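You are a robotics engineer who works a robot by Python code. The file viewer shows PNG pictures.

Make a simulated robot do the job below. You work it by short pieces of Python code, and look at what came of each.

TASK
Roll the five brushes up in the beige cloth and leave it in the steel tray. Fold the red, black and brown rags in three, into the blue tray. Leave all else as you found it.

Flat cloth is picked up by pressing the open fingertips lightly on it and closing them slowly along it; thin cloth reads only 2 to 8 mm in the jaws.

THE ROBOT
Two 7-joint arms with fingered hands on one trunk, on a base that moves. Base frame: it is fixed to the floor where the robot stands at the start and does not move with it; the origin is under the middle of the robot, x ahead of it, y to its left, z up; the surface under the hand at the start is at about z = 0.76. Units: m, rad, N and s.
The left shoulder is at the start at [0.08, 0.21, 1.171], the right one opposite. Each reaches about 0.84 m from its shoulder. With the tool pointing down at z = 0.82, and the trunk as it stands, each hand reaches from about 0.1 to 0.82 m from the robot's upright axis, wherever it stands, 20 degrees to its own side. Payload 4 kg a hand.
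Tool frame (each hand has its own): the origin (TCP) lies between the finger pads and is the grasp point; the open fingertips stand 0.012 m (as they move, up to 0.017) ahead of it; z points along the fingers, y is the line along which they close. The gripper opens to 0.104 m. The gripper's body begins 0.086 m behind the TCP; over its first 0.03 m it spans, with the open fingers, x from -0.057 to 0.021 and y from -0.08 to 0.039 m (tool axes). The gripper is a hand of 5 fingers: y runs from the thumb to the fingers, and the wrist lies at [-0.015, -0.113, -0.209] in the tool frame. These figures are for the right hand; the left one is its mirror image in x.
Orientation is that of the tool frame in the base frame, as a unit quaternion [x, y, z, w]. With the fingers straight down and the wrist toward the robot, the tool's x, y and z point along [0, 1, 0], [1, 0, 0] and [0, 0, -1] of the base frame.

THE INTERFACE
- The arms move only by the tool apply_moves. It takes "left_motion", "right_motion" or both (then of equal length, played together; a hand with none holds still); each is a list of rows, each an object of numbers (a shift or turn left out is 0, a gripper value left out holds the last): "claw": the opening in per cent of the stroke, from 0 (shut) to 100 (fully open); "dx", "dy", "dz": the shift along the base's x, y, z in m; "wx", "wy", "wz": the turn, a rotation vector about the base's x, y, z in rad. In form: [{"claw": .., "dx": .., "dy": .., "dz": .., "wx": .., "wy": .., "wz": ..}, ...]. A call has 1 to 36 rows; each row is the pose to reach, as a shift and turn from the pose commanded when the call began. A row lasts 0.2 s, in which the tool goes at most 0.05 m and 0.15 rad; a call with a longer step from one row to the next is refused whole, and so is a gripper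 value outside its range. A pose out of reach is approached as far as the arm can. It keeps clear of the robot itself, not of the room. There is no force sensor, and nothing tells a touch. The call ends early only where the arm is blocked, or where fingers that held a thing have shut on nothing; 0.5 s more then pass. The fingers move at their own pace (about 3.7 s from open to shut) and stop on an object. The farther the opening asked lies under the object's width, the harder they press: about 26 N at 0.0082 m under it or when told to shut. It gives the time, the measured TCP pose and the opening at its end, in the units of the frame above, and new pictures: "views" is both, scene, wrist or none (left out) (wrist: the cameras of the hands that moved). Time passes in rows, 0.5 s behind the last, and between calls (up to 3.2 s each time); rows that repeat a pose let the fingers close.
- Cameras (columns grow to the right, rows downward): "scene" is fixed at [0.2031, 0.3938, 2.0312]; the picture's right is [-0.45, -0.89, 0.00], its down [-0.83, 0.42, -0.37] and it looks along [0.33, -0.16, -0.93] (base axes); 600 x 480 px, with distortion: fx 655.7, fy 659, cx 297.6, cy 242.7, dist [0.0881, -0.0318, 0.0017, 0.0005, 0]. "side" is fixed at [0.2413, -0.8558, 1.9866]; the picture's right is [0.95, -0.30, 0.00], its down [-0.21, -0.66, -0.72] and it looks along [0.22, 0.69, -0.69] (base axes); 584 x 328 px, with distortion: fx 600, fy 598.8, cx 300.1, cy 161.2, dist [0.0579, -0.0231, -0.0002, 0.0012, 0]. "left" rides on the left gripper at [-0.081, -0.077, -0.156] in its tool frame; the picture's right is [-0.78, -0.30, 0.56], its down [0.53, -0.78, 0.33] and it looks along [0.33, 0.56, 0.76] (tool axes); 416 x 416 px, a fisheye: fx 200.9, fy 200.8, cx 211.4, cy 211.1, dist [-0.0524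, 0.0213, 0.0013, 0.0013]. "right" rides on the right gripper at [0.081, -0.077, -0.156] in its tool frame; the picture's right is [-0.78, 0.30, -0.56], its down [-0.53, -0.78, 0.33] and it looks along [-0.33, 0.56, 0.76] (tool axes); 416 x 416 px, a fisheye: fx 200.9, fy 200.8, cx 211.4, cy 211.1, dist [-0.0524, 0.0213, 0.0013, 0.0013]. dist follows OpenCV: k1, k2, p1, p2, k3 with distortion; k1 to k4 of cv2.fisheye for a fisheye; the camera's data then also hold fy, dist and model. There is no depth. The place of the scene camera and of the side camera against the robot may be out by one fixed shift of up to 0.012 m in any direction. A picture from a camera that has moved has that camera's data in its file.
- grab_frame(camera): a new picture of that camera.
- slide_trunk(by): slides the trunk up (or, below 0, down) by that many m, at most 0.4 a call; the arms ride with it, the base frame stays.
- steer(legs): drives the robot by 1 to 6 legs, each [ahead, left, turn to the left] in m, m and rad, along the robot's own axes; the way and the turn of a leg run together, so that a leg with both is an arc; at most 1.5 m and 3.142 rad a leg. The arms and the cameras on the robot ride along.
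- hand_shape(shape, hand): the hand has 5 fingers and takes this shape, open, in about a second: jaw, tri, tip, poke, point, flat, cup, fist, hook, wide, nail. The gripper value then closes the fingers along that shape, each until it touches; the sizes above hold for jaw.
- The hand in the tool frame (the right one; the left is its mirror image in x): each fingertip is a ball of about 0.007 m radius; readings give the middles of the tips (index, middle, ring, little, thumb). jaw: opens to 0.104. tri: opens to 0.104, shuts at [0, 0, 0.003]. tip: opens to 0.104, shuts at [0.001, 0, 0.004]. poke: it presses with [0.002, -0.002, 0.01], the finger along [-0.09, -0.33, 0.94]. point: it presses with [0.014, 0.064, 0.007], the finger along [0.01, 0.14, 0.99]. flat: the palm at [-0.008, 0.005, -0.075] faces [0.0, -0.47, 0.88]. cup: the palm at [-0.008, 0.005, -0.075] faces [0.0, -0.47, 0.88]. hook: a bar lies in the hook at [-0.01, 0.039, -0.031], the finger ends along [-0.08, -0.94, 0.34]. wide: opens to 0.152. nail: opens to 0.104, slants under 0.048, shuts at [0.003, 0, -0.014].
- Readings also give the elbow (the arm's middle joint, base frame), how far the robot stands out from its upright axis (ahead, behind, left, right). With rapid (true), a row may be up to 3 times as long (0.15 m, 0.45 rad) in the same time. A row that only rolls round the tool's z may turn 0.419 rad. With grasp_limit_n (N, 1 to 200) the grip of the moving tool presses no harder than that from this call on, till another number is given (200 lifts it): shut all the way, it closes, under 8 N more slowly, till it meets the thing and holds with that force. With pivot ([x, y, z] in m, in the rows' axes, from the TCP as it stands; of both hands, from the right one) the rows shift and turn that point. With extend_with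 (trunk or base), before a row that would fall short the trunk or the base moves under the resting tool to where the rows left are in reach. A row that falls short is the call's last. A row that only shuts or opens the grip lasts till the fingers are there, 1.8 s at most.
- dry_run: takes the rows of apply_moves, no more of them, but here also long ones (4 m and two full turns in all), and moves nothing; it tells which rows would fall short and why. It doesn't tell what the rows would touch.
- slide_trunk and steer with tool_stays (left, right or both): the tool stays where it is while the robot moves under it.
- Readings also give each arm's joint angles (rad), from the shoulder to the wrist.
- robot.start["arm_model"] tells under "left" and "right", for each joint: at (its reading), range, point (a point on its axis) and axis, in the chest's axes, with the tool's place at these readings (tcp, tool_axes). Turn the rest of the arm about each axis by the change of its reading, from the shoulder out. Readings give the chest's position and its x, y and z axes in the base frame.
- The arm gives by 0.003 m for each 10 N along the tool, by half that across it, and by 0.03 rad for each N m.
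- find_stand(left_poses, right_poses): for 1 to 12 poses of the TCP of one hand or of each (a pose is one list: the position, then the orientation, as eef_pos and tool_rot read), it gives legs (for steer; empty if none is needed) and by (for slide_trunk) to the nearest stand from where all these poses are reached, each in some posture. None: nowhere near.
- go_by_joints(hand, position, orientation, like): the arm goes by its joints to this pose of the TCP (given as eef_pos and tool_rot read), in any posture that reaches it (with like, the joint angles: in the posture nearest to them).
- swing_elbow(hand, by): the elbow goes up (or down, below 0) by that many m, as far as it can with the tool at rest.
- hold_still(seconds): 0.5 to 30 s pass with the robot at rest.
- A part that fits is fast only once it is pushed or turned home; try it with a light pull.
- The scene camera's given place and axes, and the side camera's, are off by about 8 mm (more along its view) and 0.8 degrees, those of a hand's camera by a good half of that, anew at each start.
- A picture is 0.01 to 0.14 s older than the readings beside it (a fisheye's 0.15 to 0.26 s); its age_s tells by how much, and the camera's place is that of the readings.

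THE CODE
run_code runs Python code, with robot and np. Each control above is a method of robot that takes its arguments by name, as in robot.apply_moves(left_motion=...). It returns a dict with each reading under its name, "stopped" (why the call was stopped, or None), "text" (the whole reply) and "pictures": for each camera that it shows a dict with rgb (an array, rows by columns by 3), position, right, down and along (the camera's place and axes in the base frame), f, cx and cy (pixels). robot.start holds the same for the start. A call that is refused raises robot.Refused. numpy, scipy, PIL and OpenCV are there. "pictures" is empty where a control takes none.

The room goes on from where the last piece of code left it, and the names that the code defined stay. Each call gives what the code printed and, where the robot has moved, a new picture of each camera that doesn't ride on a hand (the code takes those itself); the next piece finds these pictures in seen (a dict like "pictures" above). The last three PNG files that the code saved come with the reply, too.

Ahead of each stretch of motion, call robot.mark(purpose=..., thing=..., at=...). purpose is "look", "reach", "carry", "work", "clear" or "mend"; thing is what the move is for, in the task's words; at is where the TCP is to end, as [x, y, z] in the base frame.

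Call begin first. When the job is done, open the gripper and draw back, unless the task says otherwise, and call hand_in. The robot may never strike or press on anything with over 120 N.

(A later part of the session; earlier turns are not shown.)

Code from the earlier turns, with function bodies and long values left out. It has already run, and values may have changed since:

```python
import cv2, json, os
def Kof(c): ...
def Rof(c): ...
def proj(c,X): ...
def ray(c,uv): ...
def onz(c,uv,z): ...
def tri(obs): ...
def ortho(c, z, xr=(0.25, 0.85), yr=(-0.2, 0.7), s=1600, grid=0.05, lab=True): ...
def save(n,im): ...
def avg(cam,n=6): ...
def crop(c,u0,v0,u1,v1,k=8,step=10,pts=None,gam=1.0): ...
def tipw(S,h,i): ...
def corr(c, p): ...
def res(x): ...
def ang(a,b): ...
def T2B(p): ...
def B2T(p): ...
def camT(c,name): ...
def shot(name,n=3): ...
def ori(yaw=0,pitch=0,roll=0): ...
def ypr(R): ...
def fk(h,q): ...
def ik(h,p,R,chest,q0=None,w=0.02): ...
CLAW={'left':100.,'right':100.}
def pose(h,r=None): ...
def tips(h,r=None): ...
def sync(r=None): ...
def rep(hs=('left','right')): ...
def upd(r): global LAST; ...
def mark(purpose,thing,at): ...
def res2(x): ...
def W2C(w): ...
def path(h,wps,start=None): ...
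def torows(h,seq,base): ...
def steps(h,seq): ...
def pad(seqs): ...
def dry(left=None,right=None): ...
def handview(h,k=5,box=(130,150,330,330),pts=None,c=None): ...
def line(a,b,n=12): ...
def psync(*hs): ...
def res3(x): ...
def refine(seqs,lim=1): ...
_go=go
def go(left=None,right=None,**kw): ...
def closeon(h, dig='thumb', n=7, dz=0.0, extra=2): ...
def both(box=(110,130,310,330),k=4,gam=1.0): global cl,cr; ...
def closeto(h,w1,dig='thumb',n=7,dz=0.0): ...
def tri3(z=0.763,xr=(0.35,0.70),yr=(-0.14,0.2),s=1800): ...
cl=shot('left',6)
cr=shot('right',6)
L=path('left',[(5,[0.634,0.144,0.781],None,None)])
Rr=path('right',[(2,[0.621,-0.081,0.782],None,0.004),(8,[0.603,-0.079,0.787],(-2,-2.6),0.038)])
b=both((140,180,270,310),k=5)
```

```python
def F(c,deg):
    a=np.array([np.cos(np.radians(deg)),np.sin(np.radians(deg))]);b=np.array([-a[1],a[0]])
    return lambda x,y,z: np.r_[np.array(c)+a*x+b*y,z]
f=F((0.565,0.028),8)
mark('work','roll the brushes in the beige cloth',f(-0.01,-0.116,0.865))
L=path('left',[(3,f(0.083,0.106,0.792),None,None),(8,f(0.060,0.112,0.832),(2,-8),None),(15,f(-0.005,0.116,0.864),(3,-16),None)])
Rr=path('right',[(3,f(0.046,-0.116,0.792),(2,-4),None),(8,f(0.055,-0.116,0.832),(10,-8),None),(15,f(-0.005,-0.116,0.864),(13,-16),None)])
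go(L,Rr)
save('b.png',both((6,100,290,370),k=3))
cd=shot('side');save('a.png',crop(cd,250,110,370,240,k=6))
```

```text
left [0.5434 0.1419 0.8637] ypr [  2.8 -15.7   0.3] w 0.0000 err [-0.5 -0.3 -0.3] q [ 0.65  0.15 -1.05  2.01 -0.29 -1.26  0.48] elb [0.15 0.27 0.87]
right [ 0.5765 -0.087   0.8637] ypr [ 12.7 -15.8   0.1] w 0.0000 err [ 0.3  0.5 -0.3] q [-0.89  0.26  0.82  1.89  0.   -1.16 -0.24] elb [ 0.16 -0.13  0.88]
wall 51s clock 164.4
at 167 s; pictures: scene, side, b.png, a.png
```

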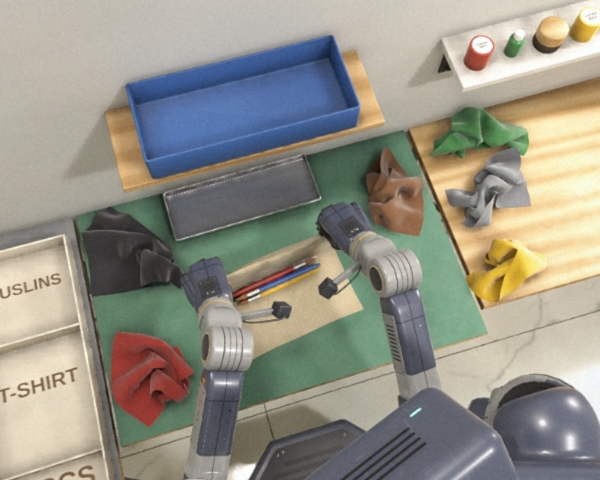

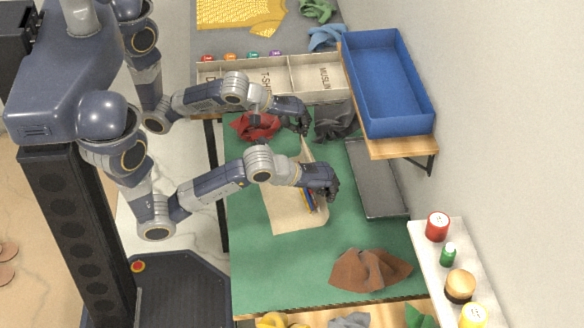

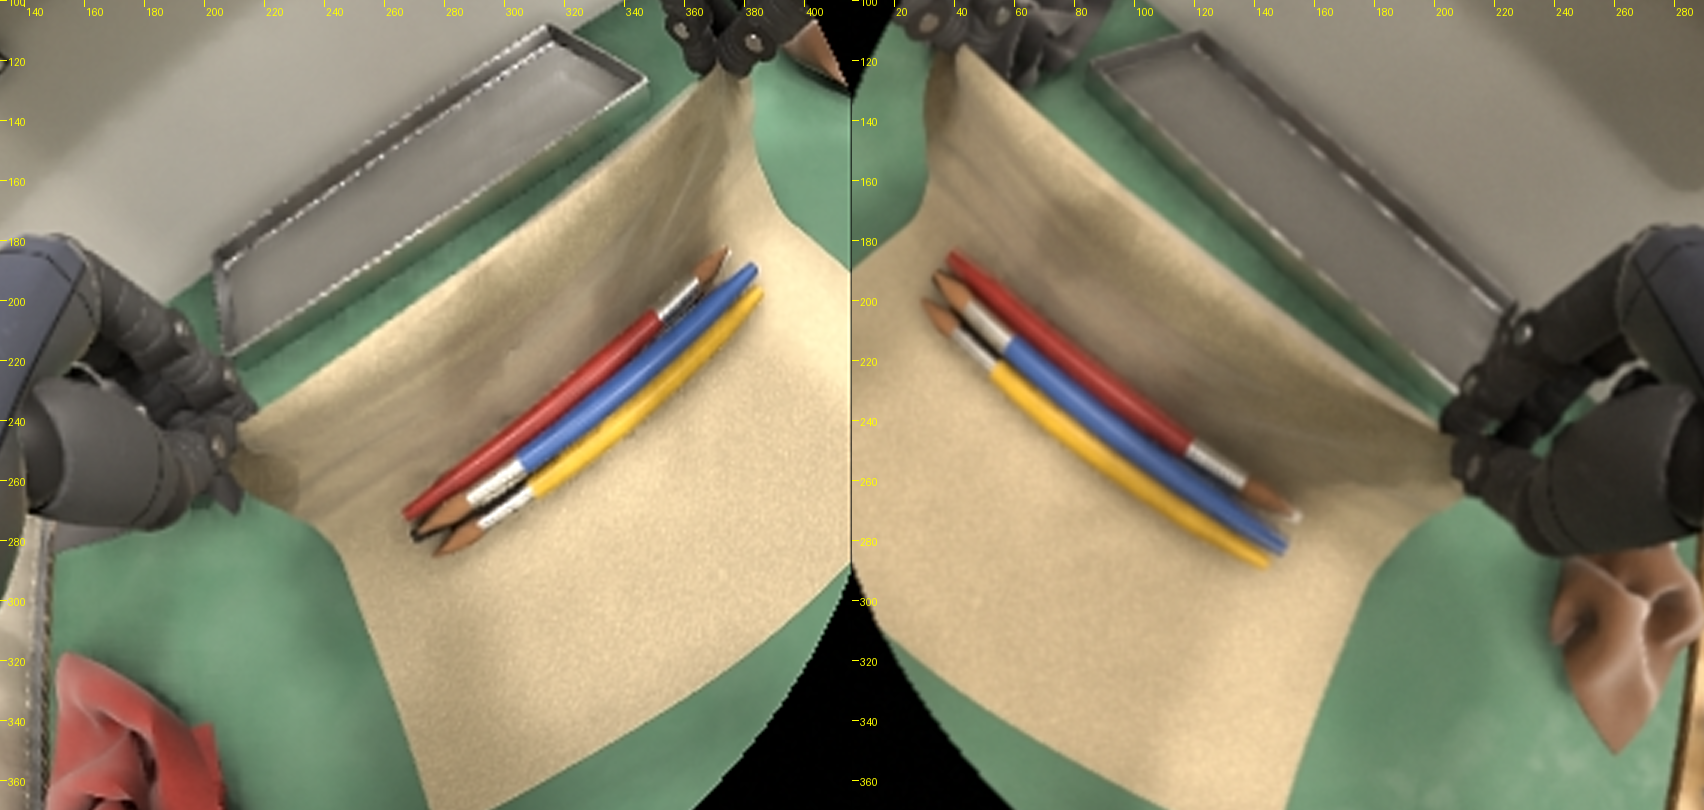

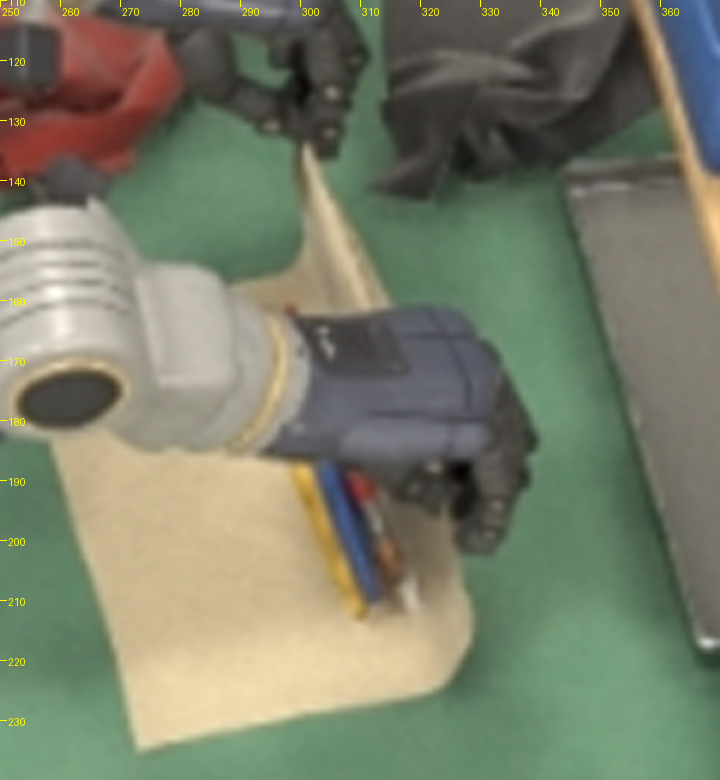

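```python
cs=shot('scene');save('a.png',tri3(0.770,(0.38,0.64),(-0.16,0.2),1750))
print(onz(cs,[(238,363),(363,309)],0.761))
```

```text
[[ 0.409   0.141   0.761 ]
 [ 0.4419 -0.126   0.761 ]]
at 171 s; pictures: a.png
```

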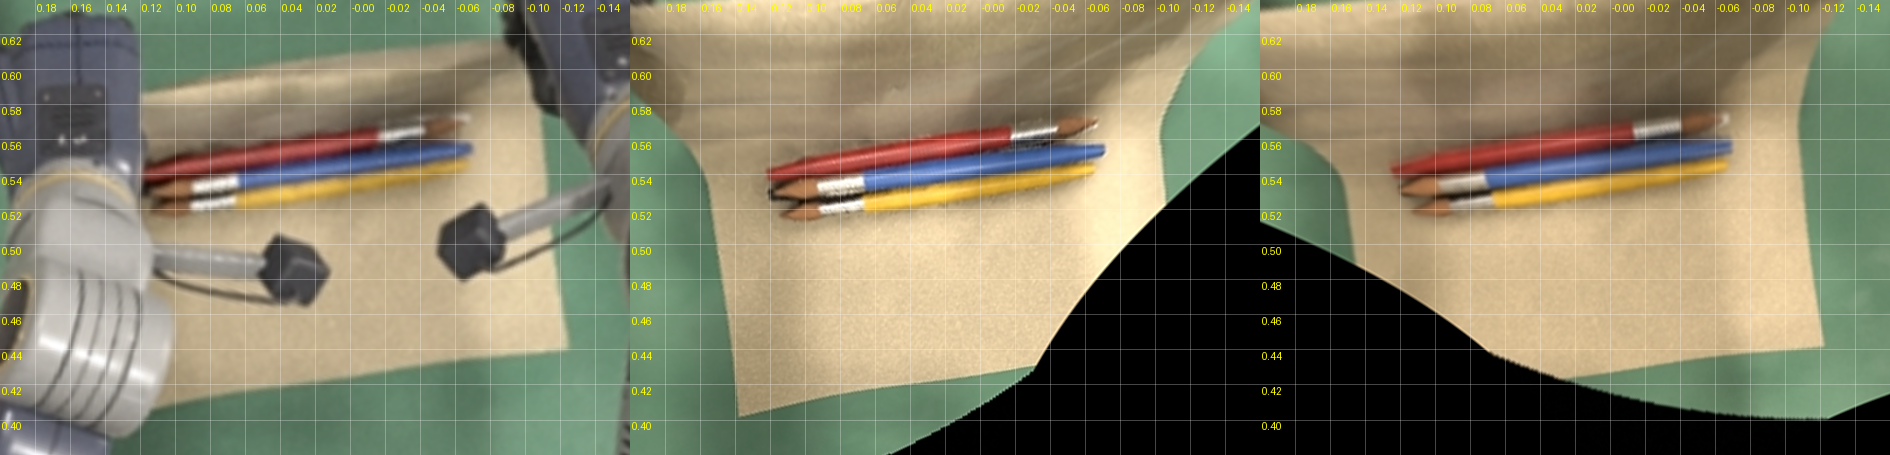

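```python
cd=shot('side',8);cl=shot('left',4);cr=shot('right',4)
save('a.png',crop(cd,285,120,345,240,k=10))
save('b.png',np.hstack([crop(cr,10,100,110,200,k=7),crop(cl,320,100,416,200,k=7)]))
print(onz(cd,[(272.5,235),(323,225)],0.762),tips('left')[[0,4]],tips('right')[[0,4]])
```

```text
[[ 0.4408 -0.1271  0.762 ]
 [ 0.5748 -0.1108  0.762 ]] [[0.5552 0.1373 0.8626]
 [0.5466 0.1436 0.8667]] [[ 0.5826 -0.0785  0.8603]
 [ 0.5743 -0.0877  0.8614]]
at 178 s; pictures: a.png, b.png
```

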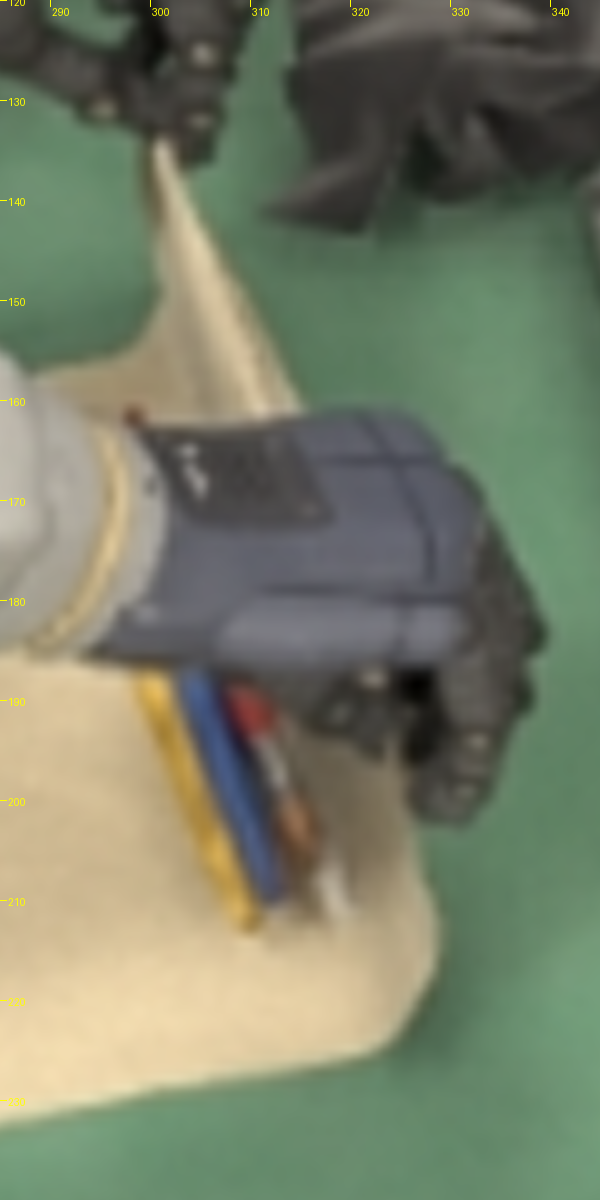

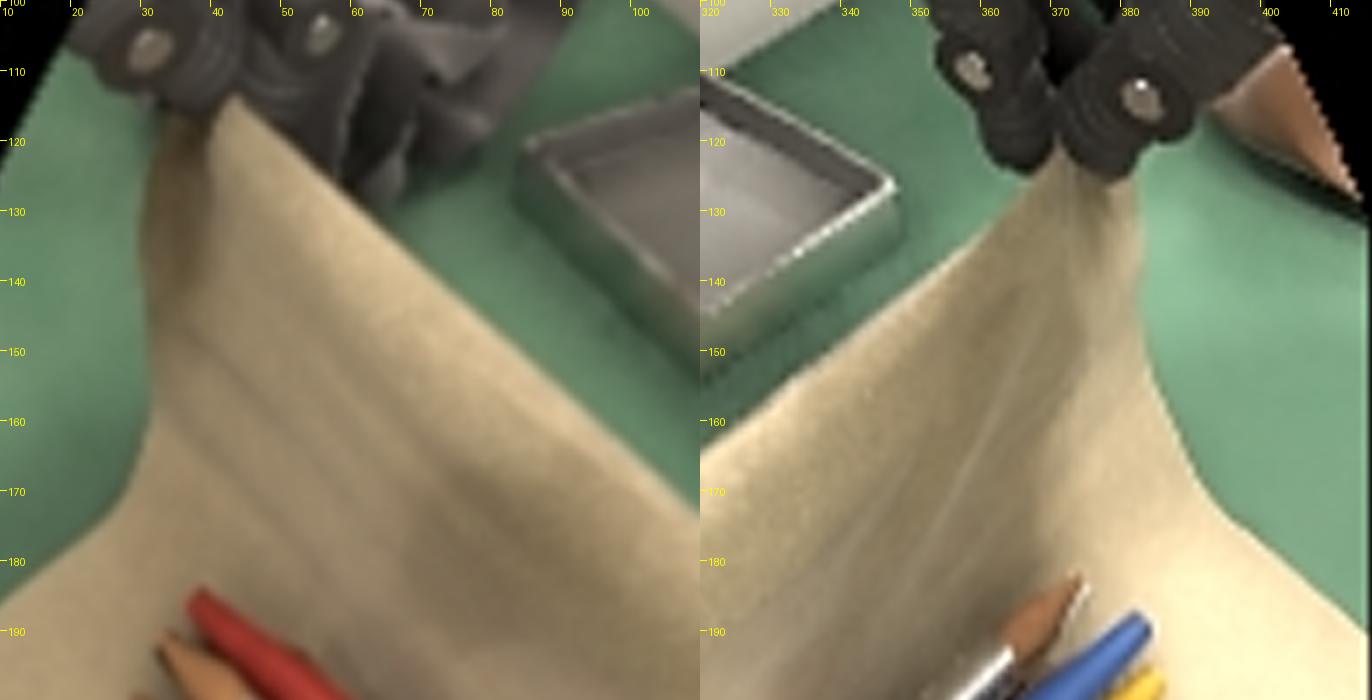

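```python
mark('work','roll the brushes in the beige cloth',f(-0.045,-0.116,0.897))
L=path('left',[(10,f(-0.047,0.116,0.888),None,None)])
Rr=path('right',[(10,f(-0.047,-0.116,0.897),None,None)])
go(L,Rr)
save('b.png',both((6,120,290,390),k=3))
cs=shot('scene');save('a.png',tri3(0.770,(0.38,0.64),(-0.16,0.2),1750))
```

```text
left [0.5025 0.1362 0.8876] ypr [  2.8 -15.7   0.3] w 0.0000 err [ 0.2 -0.2 -0.4] q [ 0.63  0.04 -1.07  2.17 -0.38 -1.35  0.42] elb [0.13 0.25 0.87]
right [ 0.5349 -0.0931  0.8965] ypr [ 12.7 -15.8   0.1] w 0.0000 err [ 0.3  0.3 -0.5] q [-0.92  0.18  0.81  2.09  0.   -1.3  -0.17] elb [ 0.15 -0.15  0.87]
wall 69s clock 180.3
at 183 s; pictures: scene, side, b.png, a.png
```

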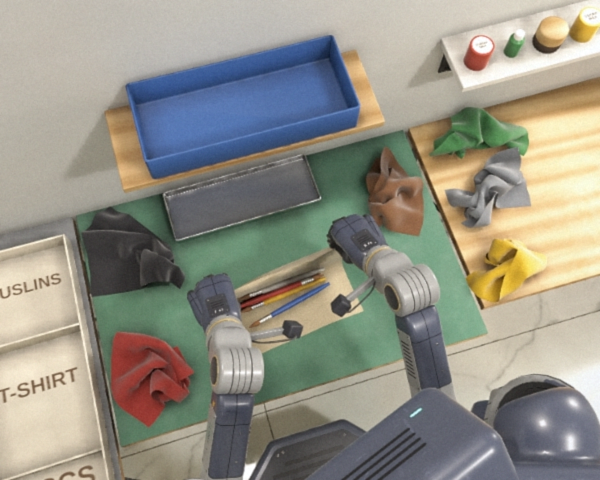

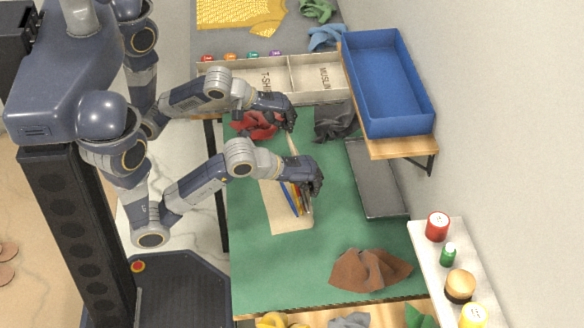

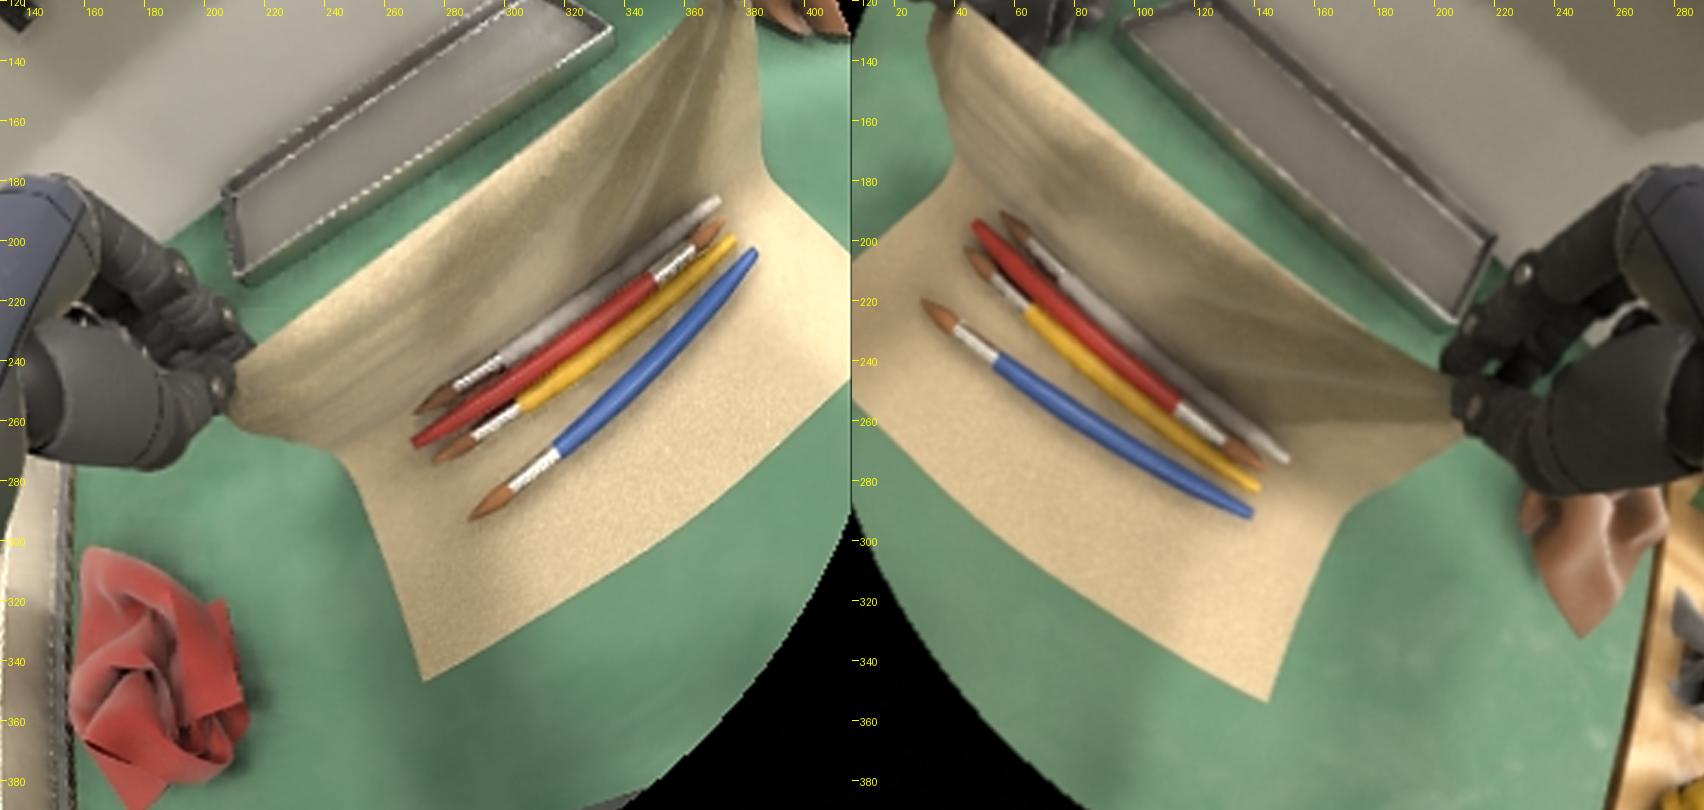

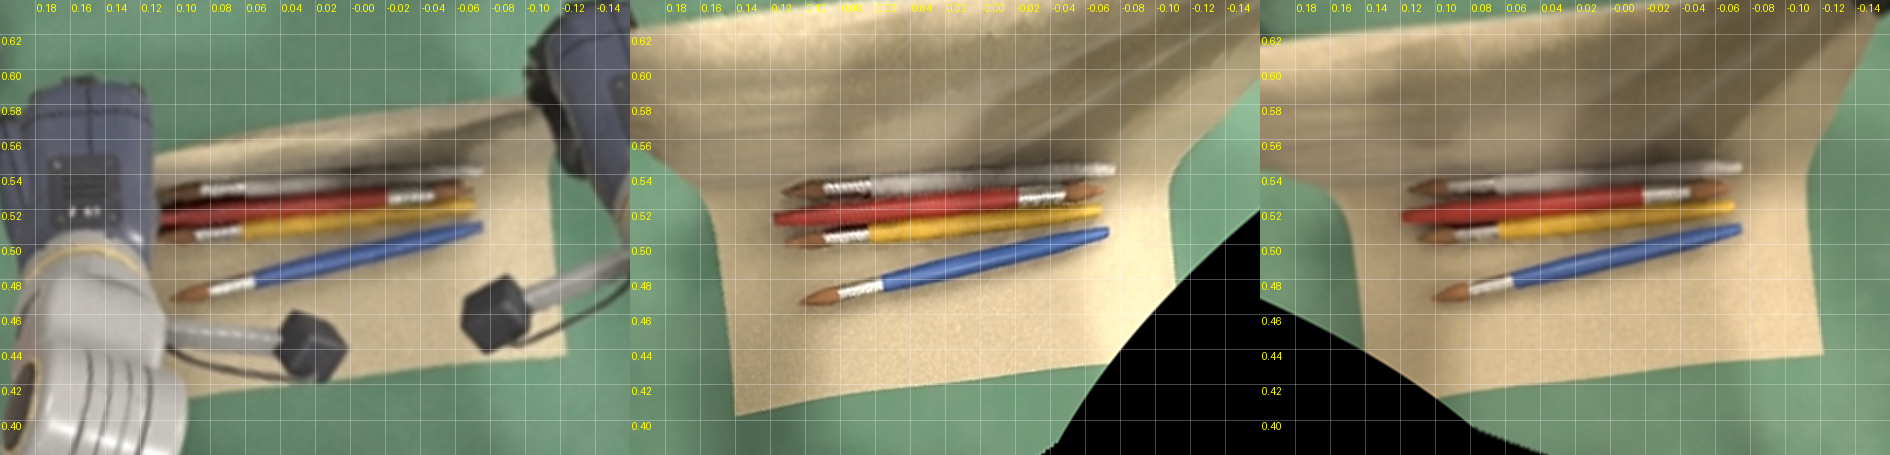

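```python
import inspect
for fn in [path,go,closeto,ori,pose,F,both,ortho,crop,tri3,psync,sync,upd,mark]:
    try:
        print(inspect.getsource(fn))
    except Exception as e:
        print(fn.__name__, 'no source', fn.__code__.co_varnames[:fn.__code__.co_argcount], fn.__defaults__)
print(pose('left'),pose('right'),CLAW)
cs=shot('scene',3); cd=shot('side',3); cl=shot('left',2); cr=shot('right',2)
print(type(cs), cs.keys() if hasattr(cs,'keys') else dir(cs))
```

```text
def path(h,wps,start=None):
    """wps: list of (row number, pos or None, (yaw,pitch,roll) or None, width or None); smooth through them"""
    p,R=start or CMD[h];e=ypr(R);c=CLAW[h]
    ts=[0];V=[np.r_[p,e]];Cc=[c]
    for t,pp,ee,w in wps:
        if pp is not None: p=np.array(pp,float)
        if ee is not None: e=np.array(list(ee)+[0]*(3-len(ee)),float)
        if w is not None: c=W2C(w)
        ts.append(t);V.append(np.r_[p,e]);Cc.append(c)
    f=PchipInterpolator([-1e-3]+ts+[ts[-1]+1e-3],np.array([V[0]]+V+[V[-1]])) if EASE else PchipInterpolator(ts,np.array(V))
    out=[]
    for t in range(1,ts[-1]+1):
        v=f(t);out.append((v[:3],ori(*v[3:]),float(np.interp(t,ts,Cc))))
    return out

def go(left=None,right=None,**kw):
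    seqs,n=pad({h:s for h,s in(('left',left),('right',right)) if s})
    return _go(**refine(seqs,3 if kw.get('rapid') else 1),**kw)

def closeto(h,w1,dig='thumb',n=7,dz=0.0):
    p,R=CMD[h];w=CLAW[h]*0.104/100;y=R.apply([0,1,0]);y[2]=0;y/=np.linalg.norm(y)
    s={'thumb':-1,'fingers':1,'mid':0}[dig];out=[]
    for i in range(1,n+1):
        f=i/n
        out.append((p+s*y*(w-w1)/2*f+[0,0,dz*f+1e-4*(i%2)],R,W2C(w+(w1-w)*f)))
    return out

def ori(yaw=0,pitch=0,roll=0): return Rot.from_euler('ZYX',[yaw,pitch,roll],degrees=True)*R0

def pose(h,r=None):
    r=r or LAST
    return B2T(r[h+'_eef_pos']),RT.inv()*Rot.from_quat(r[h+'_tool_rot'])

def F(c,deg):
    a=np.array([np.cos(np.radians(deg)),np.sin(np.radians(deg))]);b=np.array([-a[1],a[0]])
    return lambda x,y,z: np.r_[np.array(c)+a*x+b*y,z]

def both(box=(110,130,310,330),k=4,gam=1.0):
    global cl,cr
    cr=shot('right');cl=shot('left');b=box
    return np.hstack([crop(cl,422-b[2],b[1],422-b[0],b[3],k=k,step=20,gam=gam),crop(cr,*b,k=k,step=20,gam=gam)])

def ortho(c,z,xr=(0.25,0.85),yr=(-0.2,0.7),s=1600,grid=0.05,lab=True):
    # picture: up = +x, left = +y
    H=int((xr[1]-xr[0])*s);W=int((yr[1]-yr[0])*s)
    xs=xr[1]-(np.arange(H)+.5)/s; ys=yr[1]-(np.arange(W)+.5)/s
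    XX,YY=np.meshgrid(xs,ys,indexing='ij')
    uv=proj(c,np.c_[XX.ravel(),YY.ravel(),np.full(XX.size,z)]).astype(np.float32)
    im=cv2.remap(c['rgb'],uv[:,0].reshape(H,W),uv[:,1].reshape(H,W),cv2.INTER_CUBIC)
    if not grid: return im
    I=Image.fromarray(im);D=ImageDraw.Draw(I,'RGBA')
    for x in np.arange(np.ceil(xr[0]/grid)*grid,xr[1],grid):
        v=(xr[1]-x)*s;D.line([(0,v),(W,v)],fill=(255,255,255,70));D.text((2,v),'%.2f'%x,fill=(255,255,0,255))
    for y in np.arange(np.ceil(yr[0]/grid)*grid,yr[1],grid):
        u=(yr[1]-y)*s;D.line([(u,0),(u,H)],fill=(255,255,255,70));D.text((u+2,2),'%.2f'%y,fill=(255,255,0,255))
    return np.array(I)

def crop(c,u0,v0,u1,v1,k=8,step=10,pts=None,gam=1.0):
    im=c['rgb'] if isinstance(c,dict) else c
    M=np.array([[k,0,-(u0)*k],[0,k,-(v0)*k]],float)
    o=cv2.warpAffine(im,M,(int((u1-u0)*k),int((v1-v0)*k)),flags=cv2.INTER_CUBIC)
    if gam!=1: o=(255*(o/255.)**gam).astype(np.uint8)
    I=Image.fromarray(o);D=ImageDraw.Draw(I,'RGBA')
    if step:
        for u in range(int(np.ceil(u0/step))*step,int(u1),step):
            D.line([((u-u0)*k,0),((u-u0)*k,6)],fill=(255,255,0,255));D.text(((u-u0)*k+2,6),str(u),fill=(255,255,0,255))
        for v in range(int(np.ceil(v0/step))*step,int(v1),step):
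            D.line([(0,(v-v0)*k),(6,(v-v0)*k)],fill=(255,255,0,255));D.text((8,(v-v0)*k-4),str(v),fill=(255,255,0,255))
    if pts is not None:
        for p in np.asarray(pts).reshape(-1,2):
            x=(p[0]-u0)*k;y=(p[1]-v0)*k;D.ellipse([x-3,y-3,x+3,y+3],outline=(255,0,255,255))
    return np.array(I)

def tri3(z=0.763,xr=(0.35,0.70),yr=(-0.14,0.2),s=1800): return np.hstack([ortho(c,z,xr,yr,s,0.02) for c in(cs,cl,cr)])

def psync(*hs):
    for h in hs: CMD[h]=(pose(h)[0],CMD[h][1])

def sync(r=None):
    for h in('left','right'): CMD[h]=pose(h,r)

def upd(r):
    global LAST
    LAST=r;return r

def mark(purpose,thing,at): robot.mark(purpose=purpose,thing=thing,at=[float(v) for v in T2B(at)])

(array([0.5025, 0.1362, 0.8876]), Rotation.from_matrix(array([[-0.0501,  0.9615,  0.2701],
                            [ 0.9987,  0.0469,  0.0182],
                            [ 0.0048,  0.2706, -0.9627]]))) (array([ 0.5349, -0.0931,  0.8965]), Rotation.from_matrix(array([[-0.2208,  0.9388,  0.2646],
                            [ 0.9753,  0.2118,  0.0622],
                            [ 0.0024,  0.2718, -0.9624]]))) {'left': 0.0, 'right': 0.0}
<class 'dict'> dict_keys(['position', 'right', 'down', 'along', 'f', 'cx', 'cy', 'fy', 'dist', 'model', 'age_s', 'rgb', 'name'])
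at 188 s; pictures: none, as the robot has not moved
```

```python
save('a',np.hstack([cv2.resize(cs['rgb'],None,fx=1.7,fy=1.7,interpolation=cv2.INTER_CUBIC)]))
save('b',cv2.resize(cd['rgb'],None,fx=2.2,fy=2.2,interpolation=cv2.INTER_CUBIC))
save('c',np.hstack([cv2.resize(c['rgb'],None,fx=2,fy=2,interpolation=cv2.INTER_CUBIC) for c in (cl,cr)]))
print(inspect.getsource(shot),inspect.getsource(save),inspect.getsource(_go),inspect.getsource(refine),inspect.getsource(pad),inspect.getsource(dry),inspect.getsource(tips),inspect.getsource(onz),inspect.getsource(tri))
```

```text
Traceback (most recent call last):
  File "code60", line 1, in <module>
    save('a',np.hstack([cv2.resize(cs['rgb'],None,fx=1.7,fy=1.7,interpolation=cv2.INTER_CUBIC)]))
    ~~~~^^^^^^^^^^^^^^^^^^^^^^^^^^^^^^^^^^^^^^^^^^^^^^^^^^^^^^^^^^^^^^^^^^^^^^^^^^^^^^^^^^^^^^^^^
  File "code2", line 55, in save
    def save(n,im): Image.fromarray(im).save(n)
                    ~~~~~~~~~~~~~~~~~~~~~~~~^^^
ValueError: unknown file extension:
at 188 s; pictures: none, as the robot has not moved
```

```python
save('a.png',np.hstack([cv2.resize(cs['rgb'],None,fx=1.7,fy=1.7,interpolation=cv2.INTER_CUBIC)]))
save('b.png',cv2.resize(cd['rgb'],None,fx=2.2,fy=2.2,interpolation=cv2.INTER_CUBIC))
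save('c.png',np.hstack([cv2.resize(c['rgb'],None,fx=2,fy=2,interpolation=cv2.INTER_CUBIC) for c in (cl,cr)]))
```

```text
at 188 s; pictures: a.png, b.png, c.png
```

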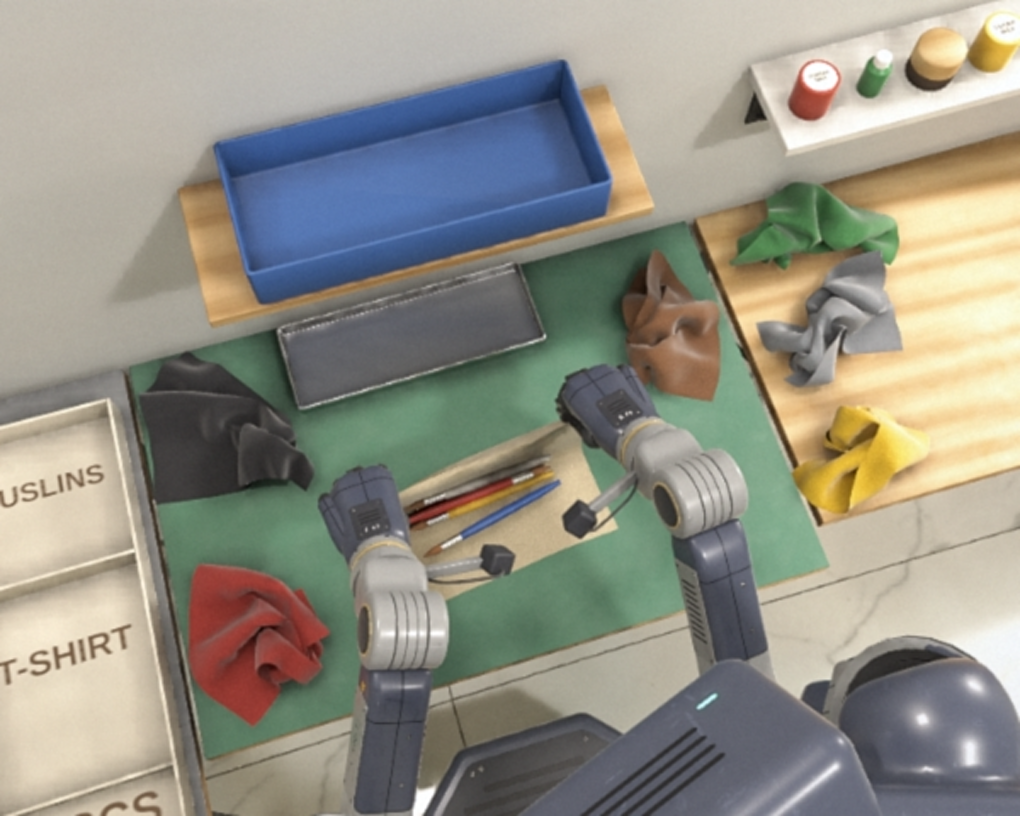

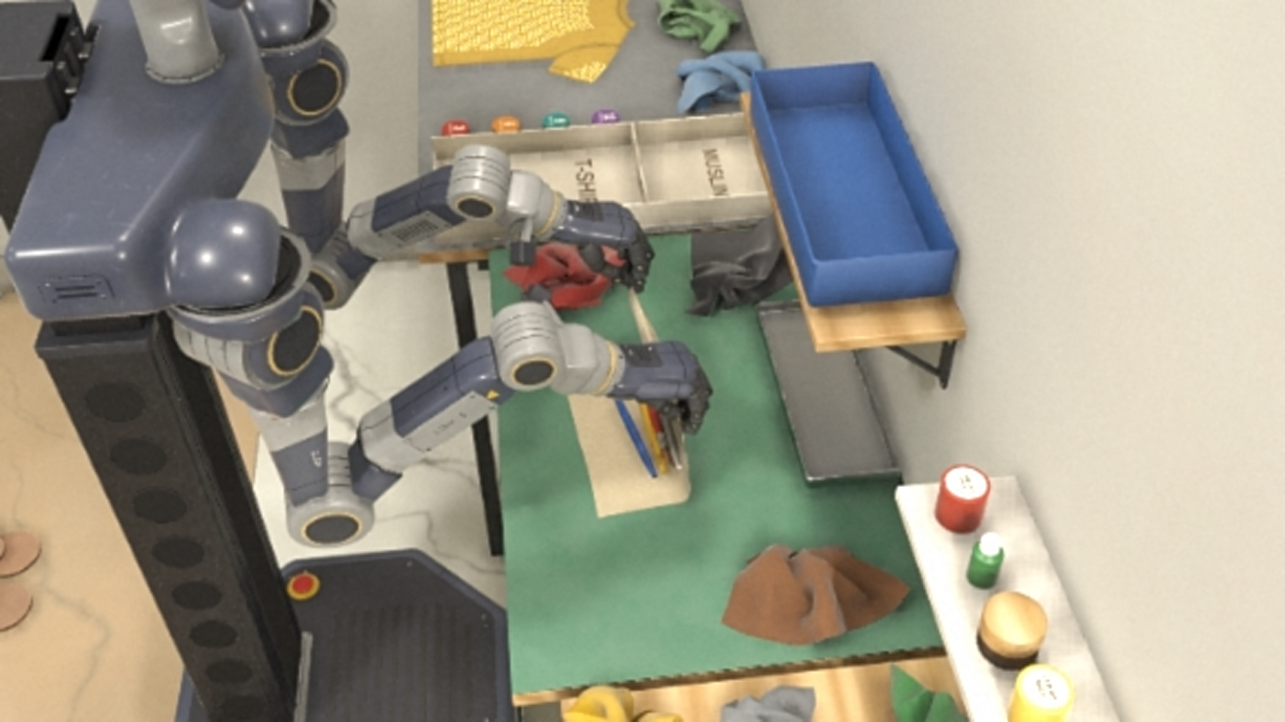

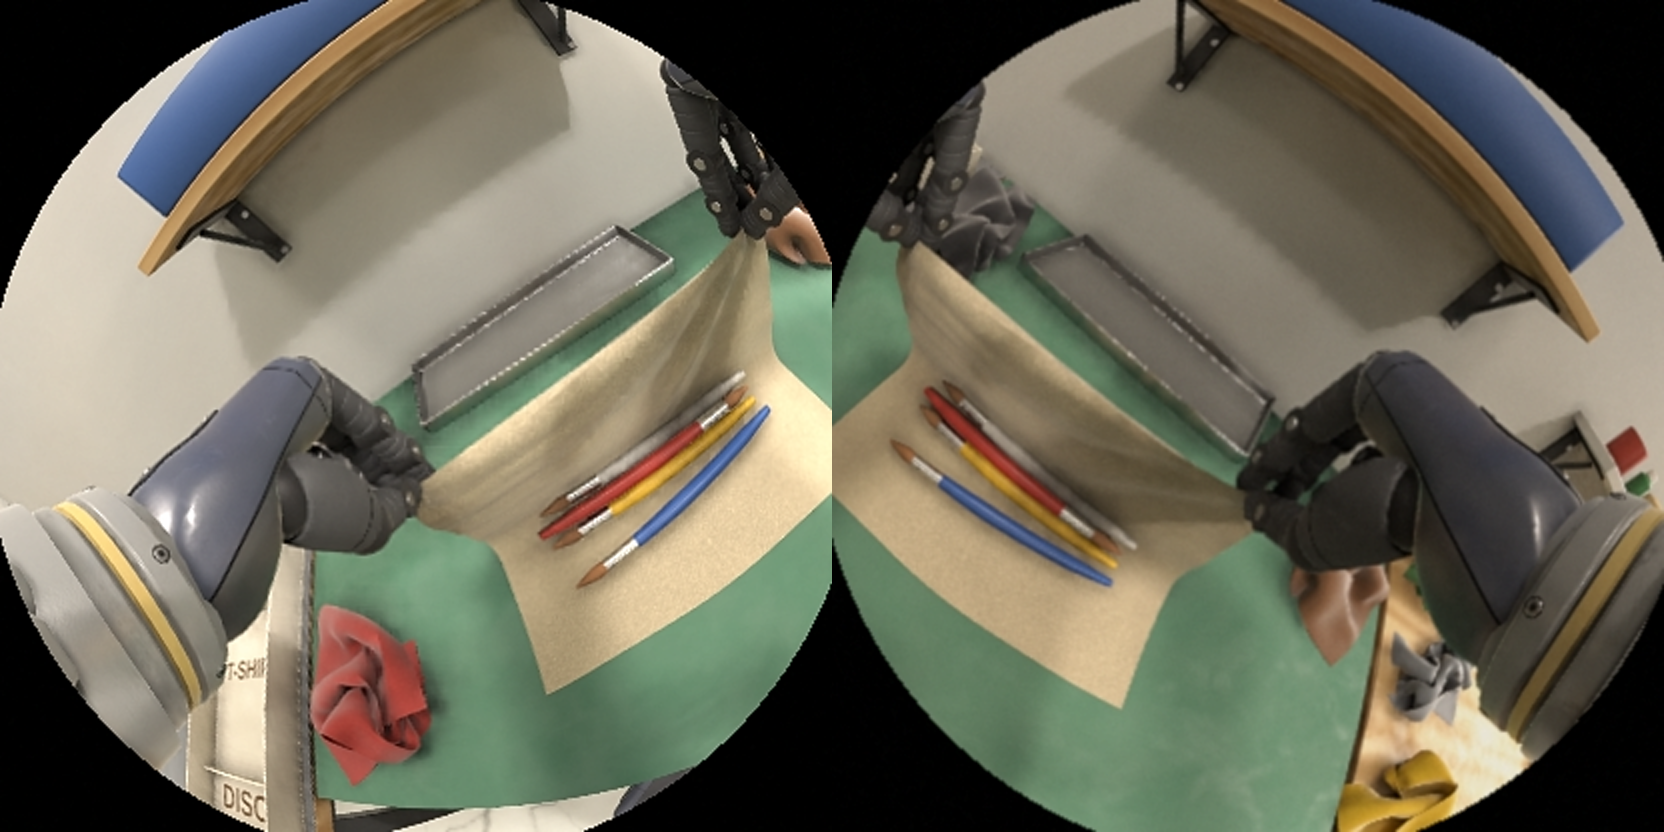

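```python
f=F((0.565,0.028),8)
mark('work','beige cloth',f(0.07,0.116,0.78))
S={}
for h,b,yw in(('left',0.116,2.8),('right',-0.116,12.7)):
    S[h]=path(h,[(3,f(0.015,b,0.882),None,None),(6,f(0.075,b,0.835),None,None),(8,f(0.095,b,0.801),None,None),(11,f(0.070,b,0.780),None,None)])
ok=go(**S)
if ok:
    mark('clear','beige cloth',f(0.03,0.116,0.84))
    S={}
    for h,b in(('left',0.116),('right',-0.116)):
        S[h]=path(h,[(4,f(0.060,b,0.786),None,0.02),(6,f(0.052,b,0.808),None,0.03),(9,f(-0.03,b,0.85),None,0.042)])
    go(**S)
cs=shot('scene');cl=shot('left');cr=shot('right')
save('a.png',tri3(0.765,(0.36,0.72),(-0.15,0.2),1500))
save('c.png',np.hstack([cv2.resize(c['rgb'],None,fx=2,fy=2,interpolation=cv2.INTER_CUBIC) for c in (cl,cr)]))
```

```text
left [0.6185 0.1523 0.7799] ypr [  2.8 -16.    0.3] w 0.0000 err [ 0.3 -0.3 -0.1] q [ 0.61  0.29 -1.02  1.6  -0.25 -0.95  0.62] elb [0.19 0.29 0.88]
right [ 0.6514 -0.0765  0.7796] ypr [ 12.7 -15.8   0.1] w 0.0000 err [ 1.   0.6 -0.4] q [-0.76  0.4   0.81  1.44  0.02 -0.84 -0.38] elb [ 0.2  -0.11  0.89]
wall 47s clock 191.1
left [0.519  0.1393 0.8495] ypr [  2.8 -15.9   0.2] w 0.0409 err [-0.1  0.6 -0.5] q [ 0.72 -0.06 -1.07  2.06 -0.39 -1.15  0.37] elb [0.1  0.23 0.87]
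right [ 0.552  -0.0906  0.8494] ypr [ 12.7 -15.8   0.1] w 0.0418 err [ 0.6  0.4 -0.6] q [-0.92  0.11  0.78  1.96  0.03 -1.11 -0.13] elb [ 0.13 -0.16  0.87]
wall 24s clock 193.4
at 193 s; pictures: scene, side, a.png, c.png
```

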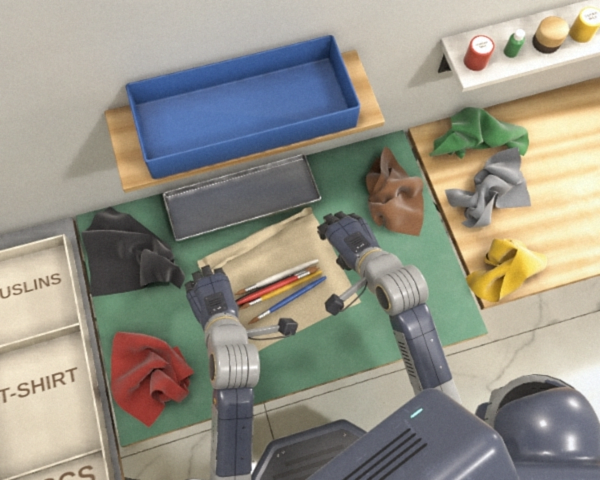

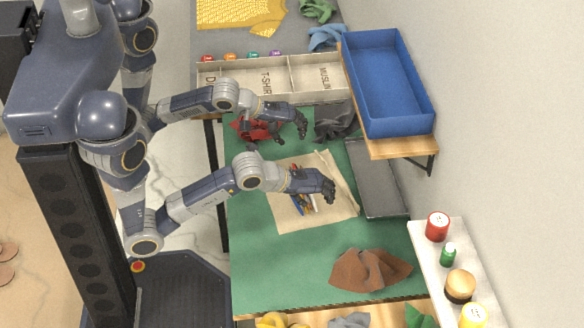

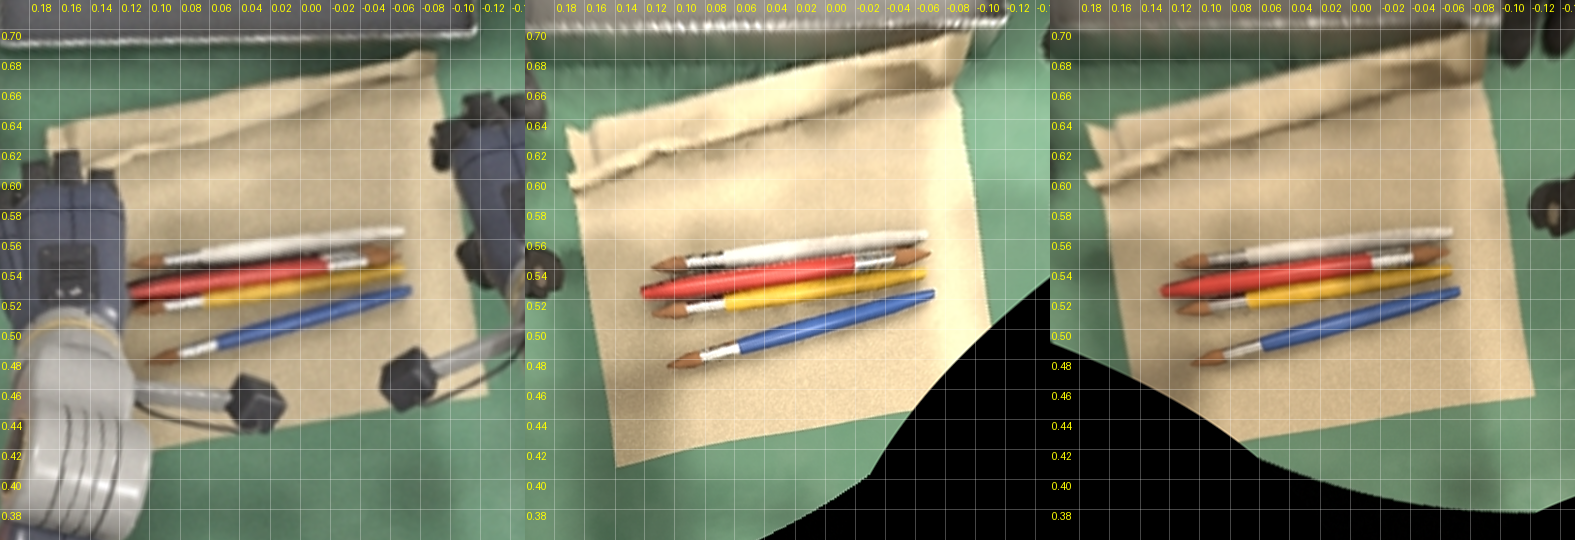

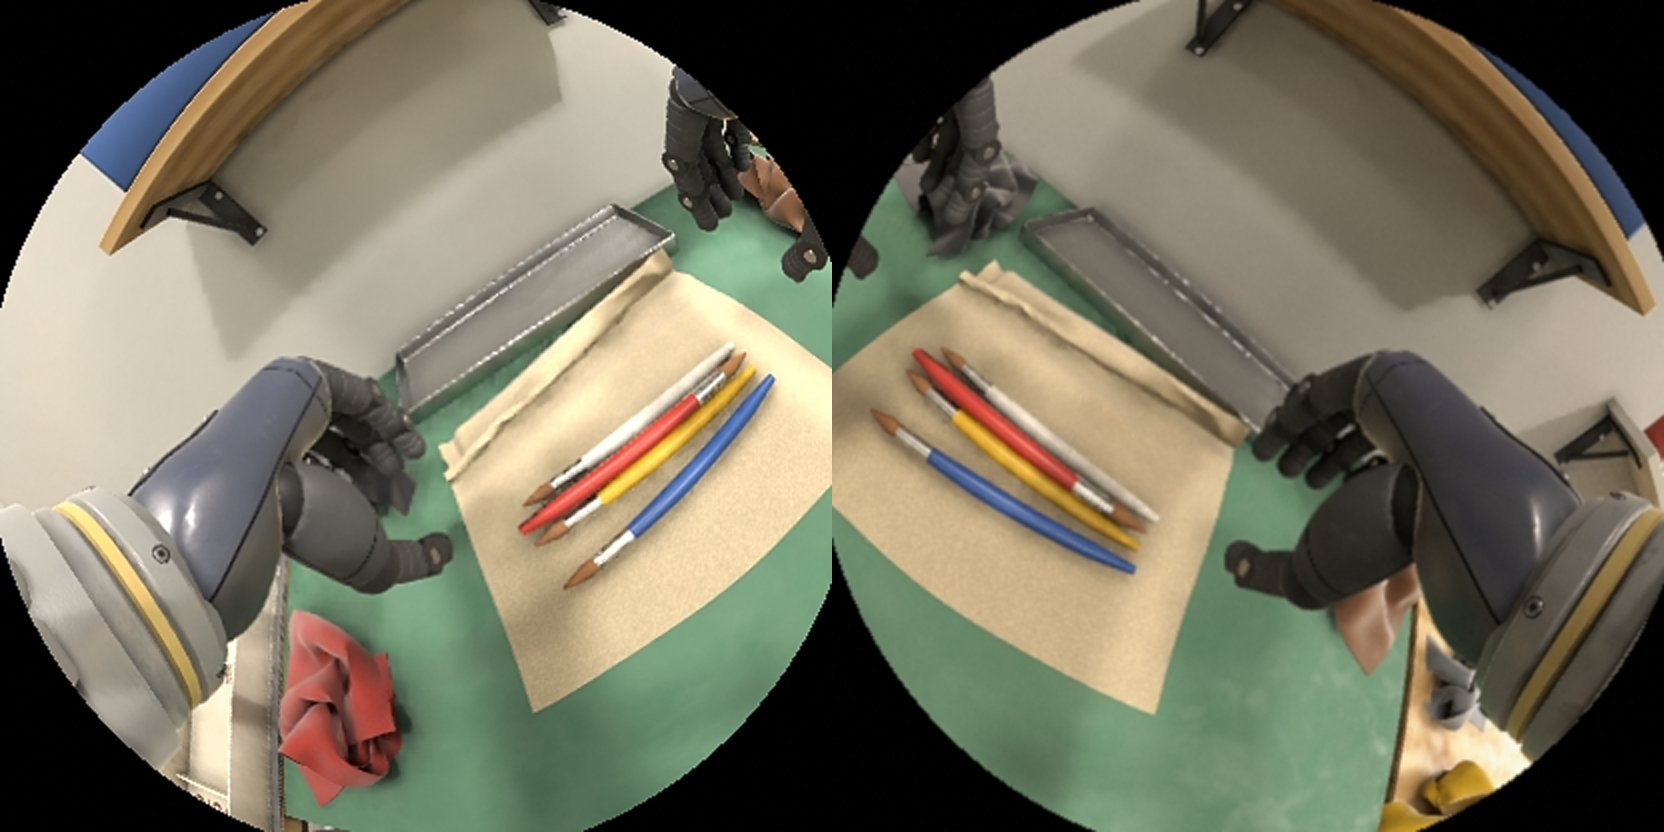

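```python
print(onz(cl,np.array([[535/2,712/2]]),0.762),onz(cr,np.array([[(1156-832)/2,714/2]]),0.762))
g=F((0.432,0.007),10)
mark('reach','beige cloth',g(0.018,0.114,0.768))
S={}
for h,b,yw,z in(('left',0.113,6,0.7675),('right',-0.115,14,0.7685)):
    S[h]=path(h,[(4,g(0.022,b,0.805),(yw,-2),0.042),(6,g(0.018,b,0.778),(yw,-0.8),None),(8,g(0.018,b,z),None,None)])
go(**S)
for h in S: print(h,np.round(tips(h),4))
save('a.png',both((110,130,310,330),4))
```

```text
[[0.4081 0.139  0.762 ]] [[ 0.4571 -0.126   0.762 ]]
left [0.4293 0.121  0.771 ] ypr [ 5.9 -0.6  0.1] w 0.0415 err [-0.8 -0.4  3.5] q [ 0.65 -0.38 -0.94  2.03 -0.51 -1.16  0.31] elb [0.03 0.17 0.9 ]
right [ 0.4698 -0.1025  0.772 ] ypr [13.9 -0.9  0.4] w 0.0422 err [0.2 0.7 3.5] q [-1.03 -0.14  0.77  1.96  0.08 -1.2   0.04] elb [ 0.09 -0.23  0.87]
wall 11s clock 195.5
left [[0.4582 0.1177 0.7678]
 [0.4563 0.1348 0.7673]
 [0.4557 0.151  0.7706]
 [0.4548 0.1652 0.7832]
 [0.401  0.118  0.7669]]
right [[ 0.4958 -0.0903  0.7687]
 [ 0.4998 -0.1061  0.7677]
 [ 0.5031 -0.1231  0.772 ]
 [ 0.509  -0.1369  0.7844]
 [ 0.4424 -0.1106  0.7677]]
at 195 s; pictures: scene, side, a.png
```

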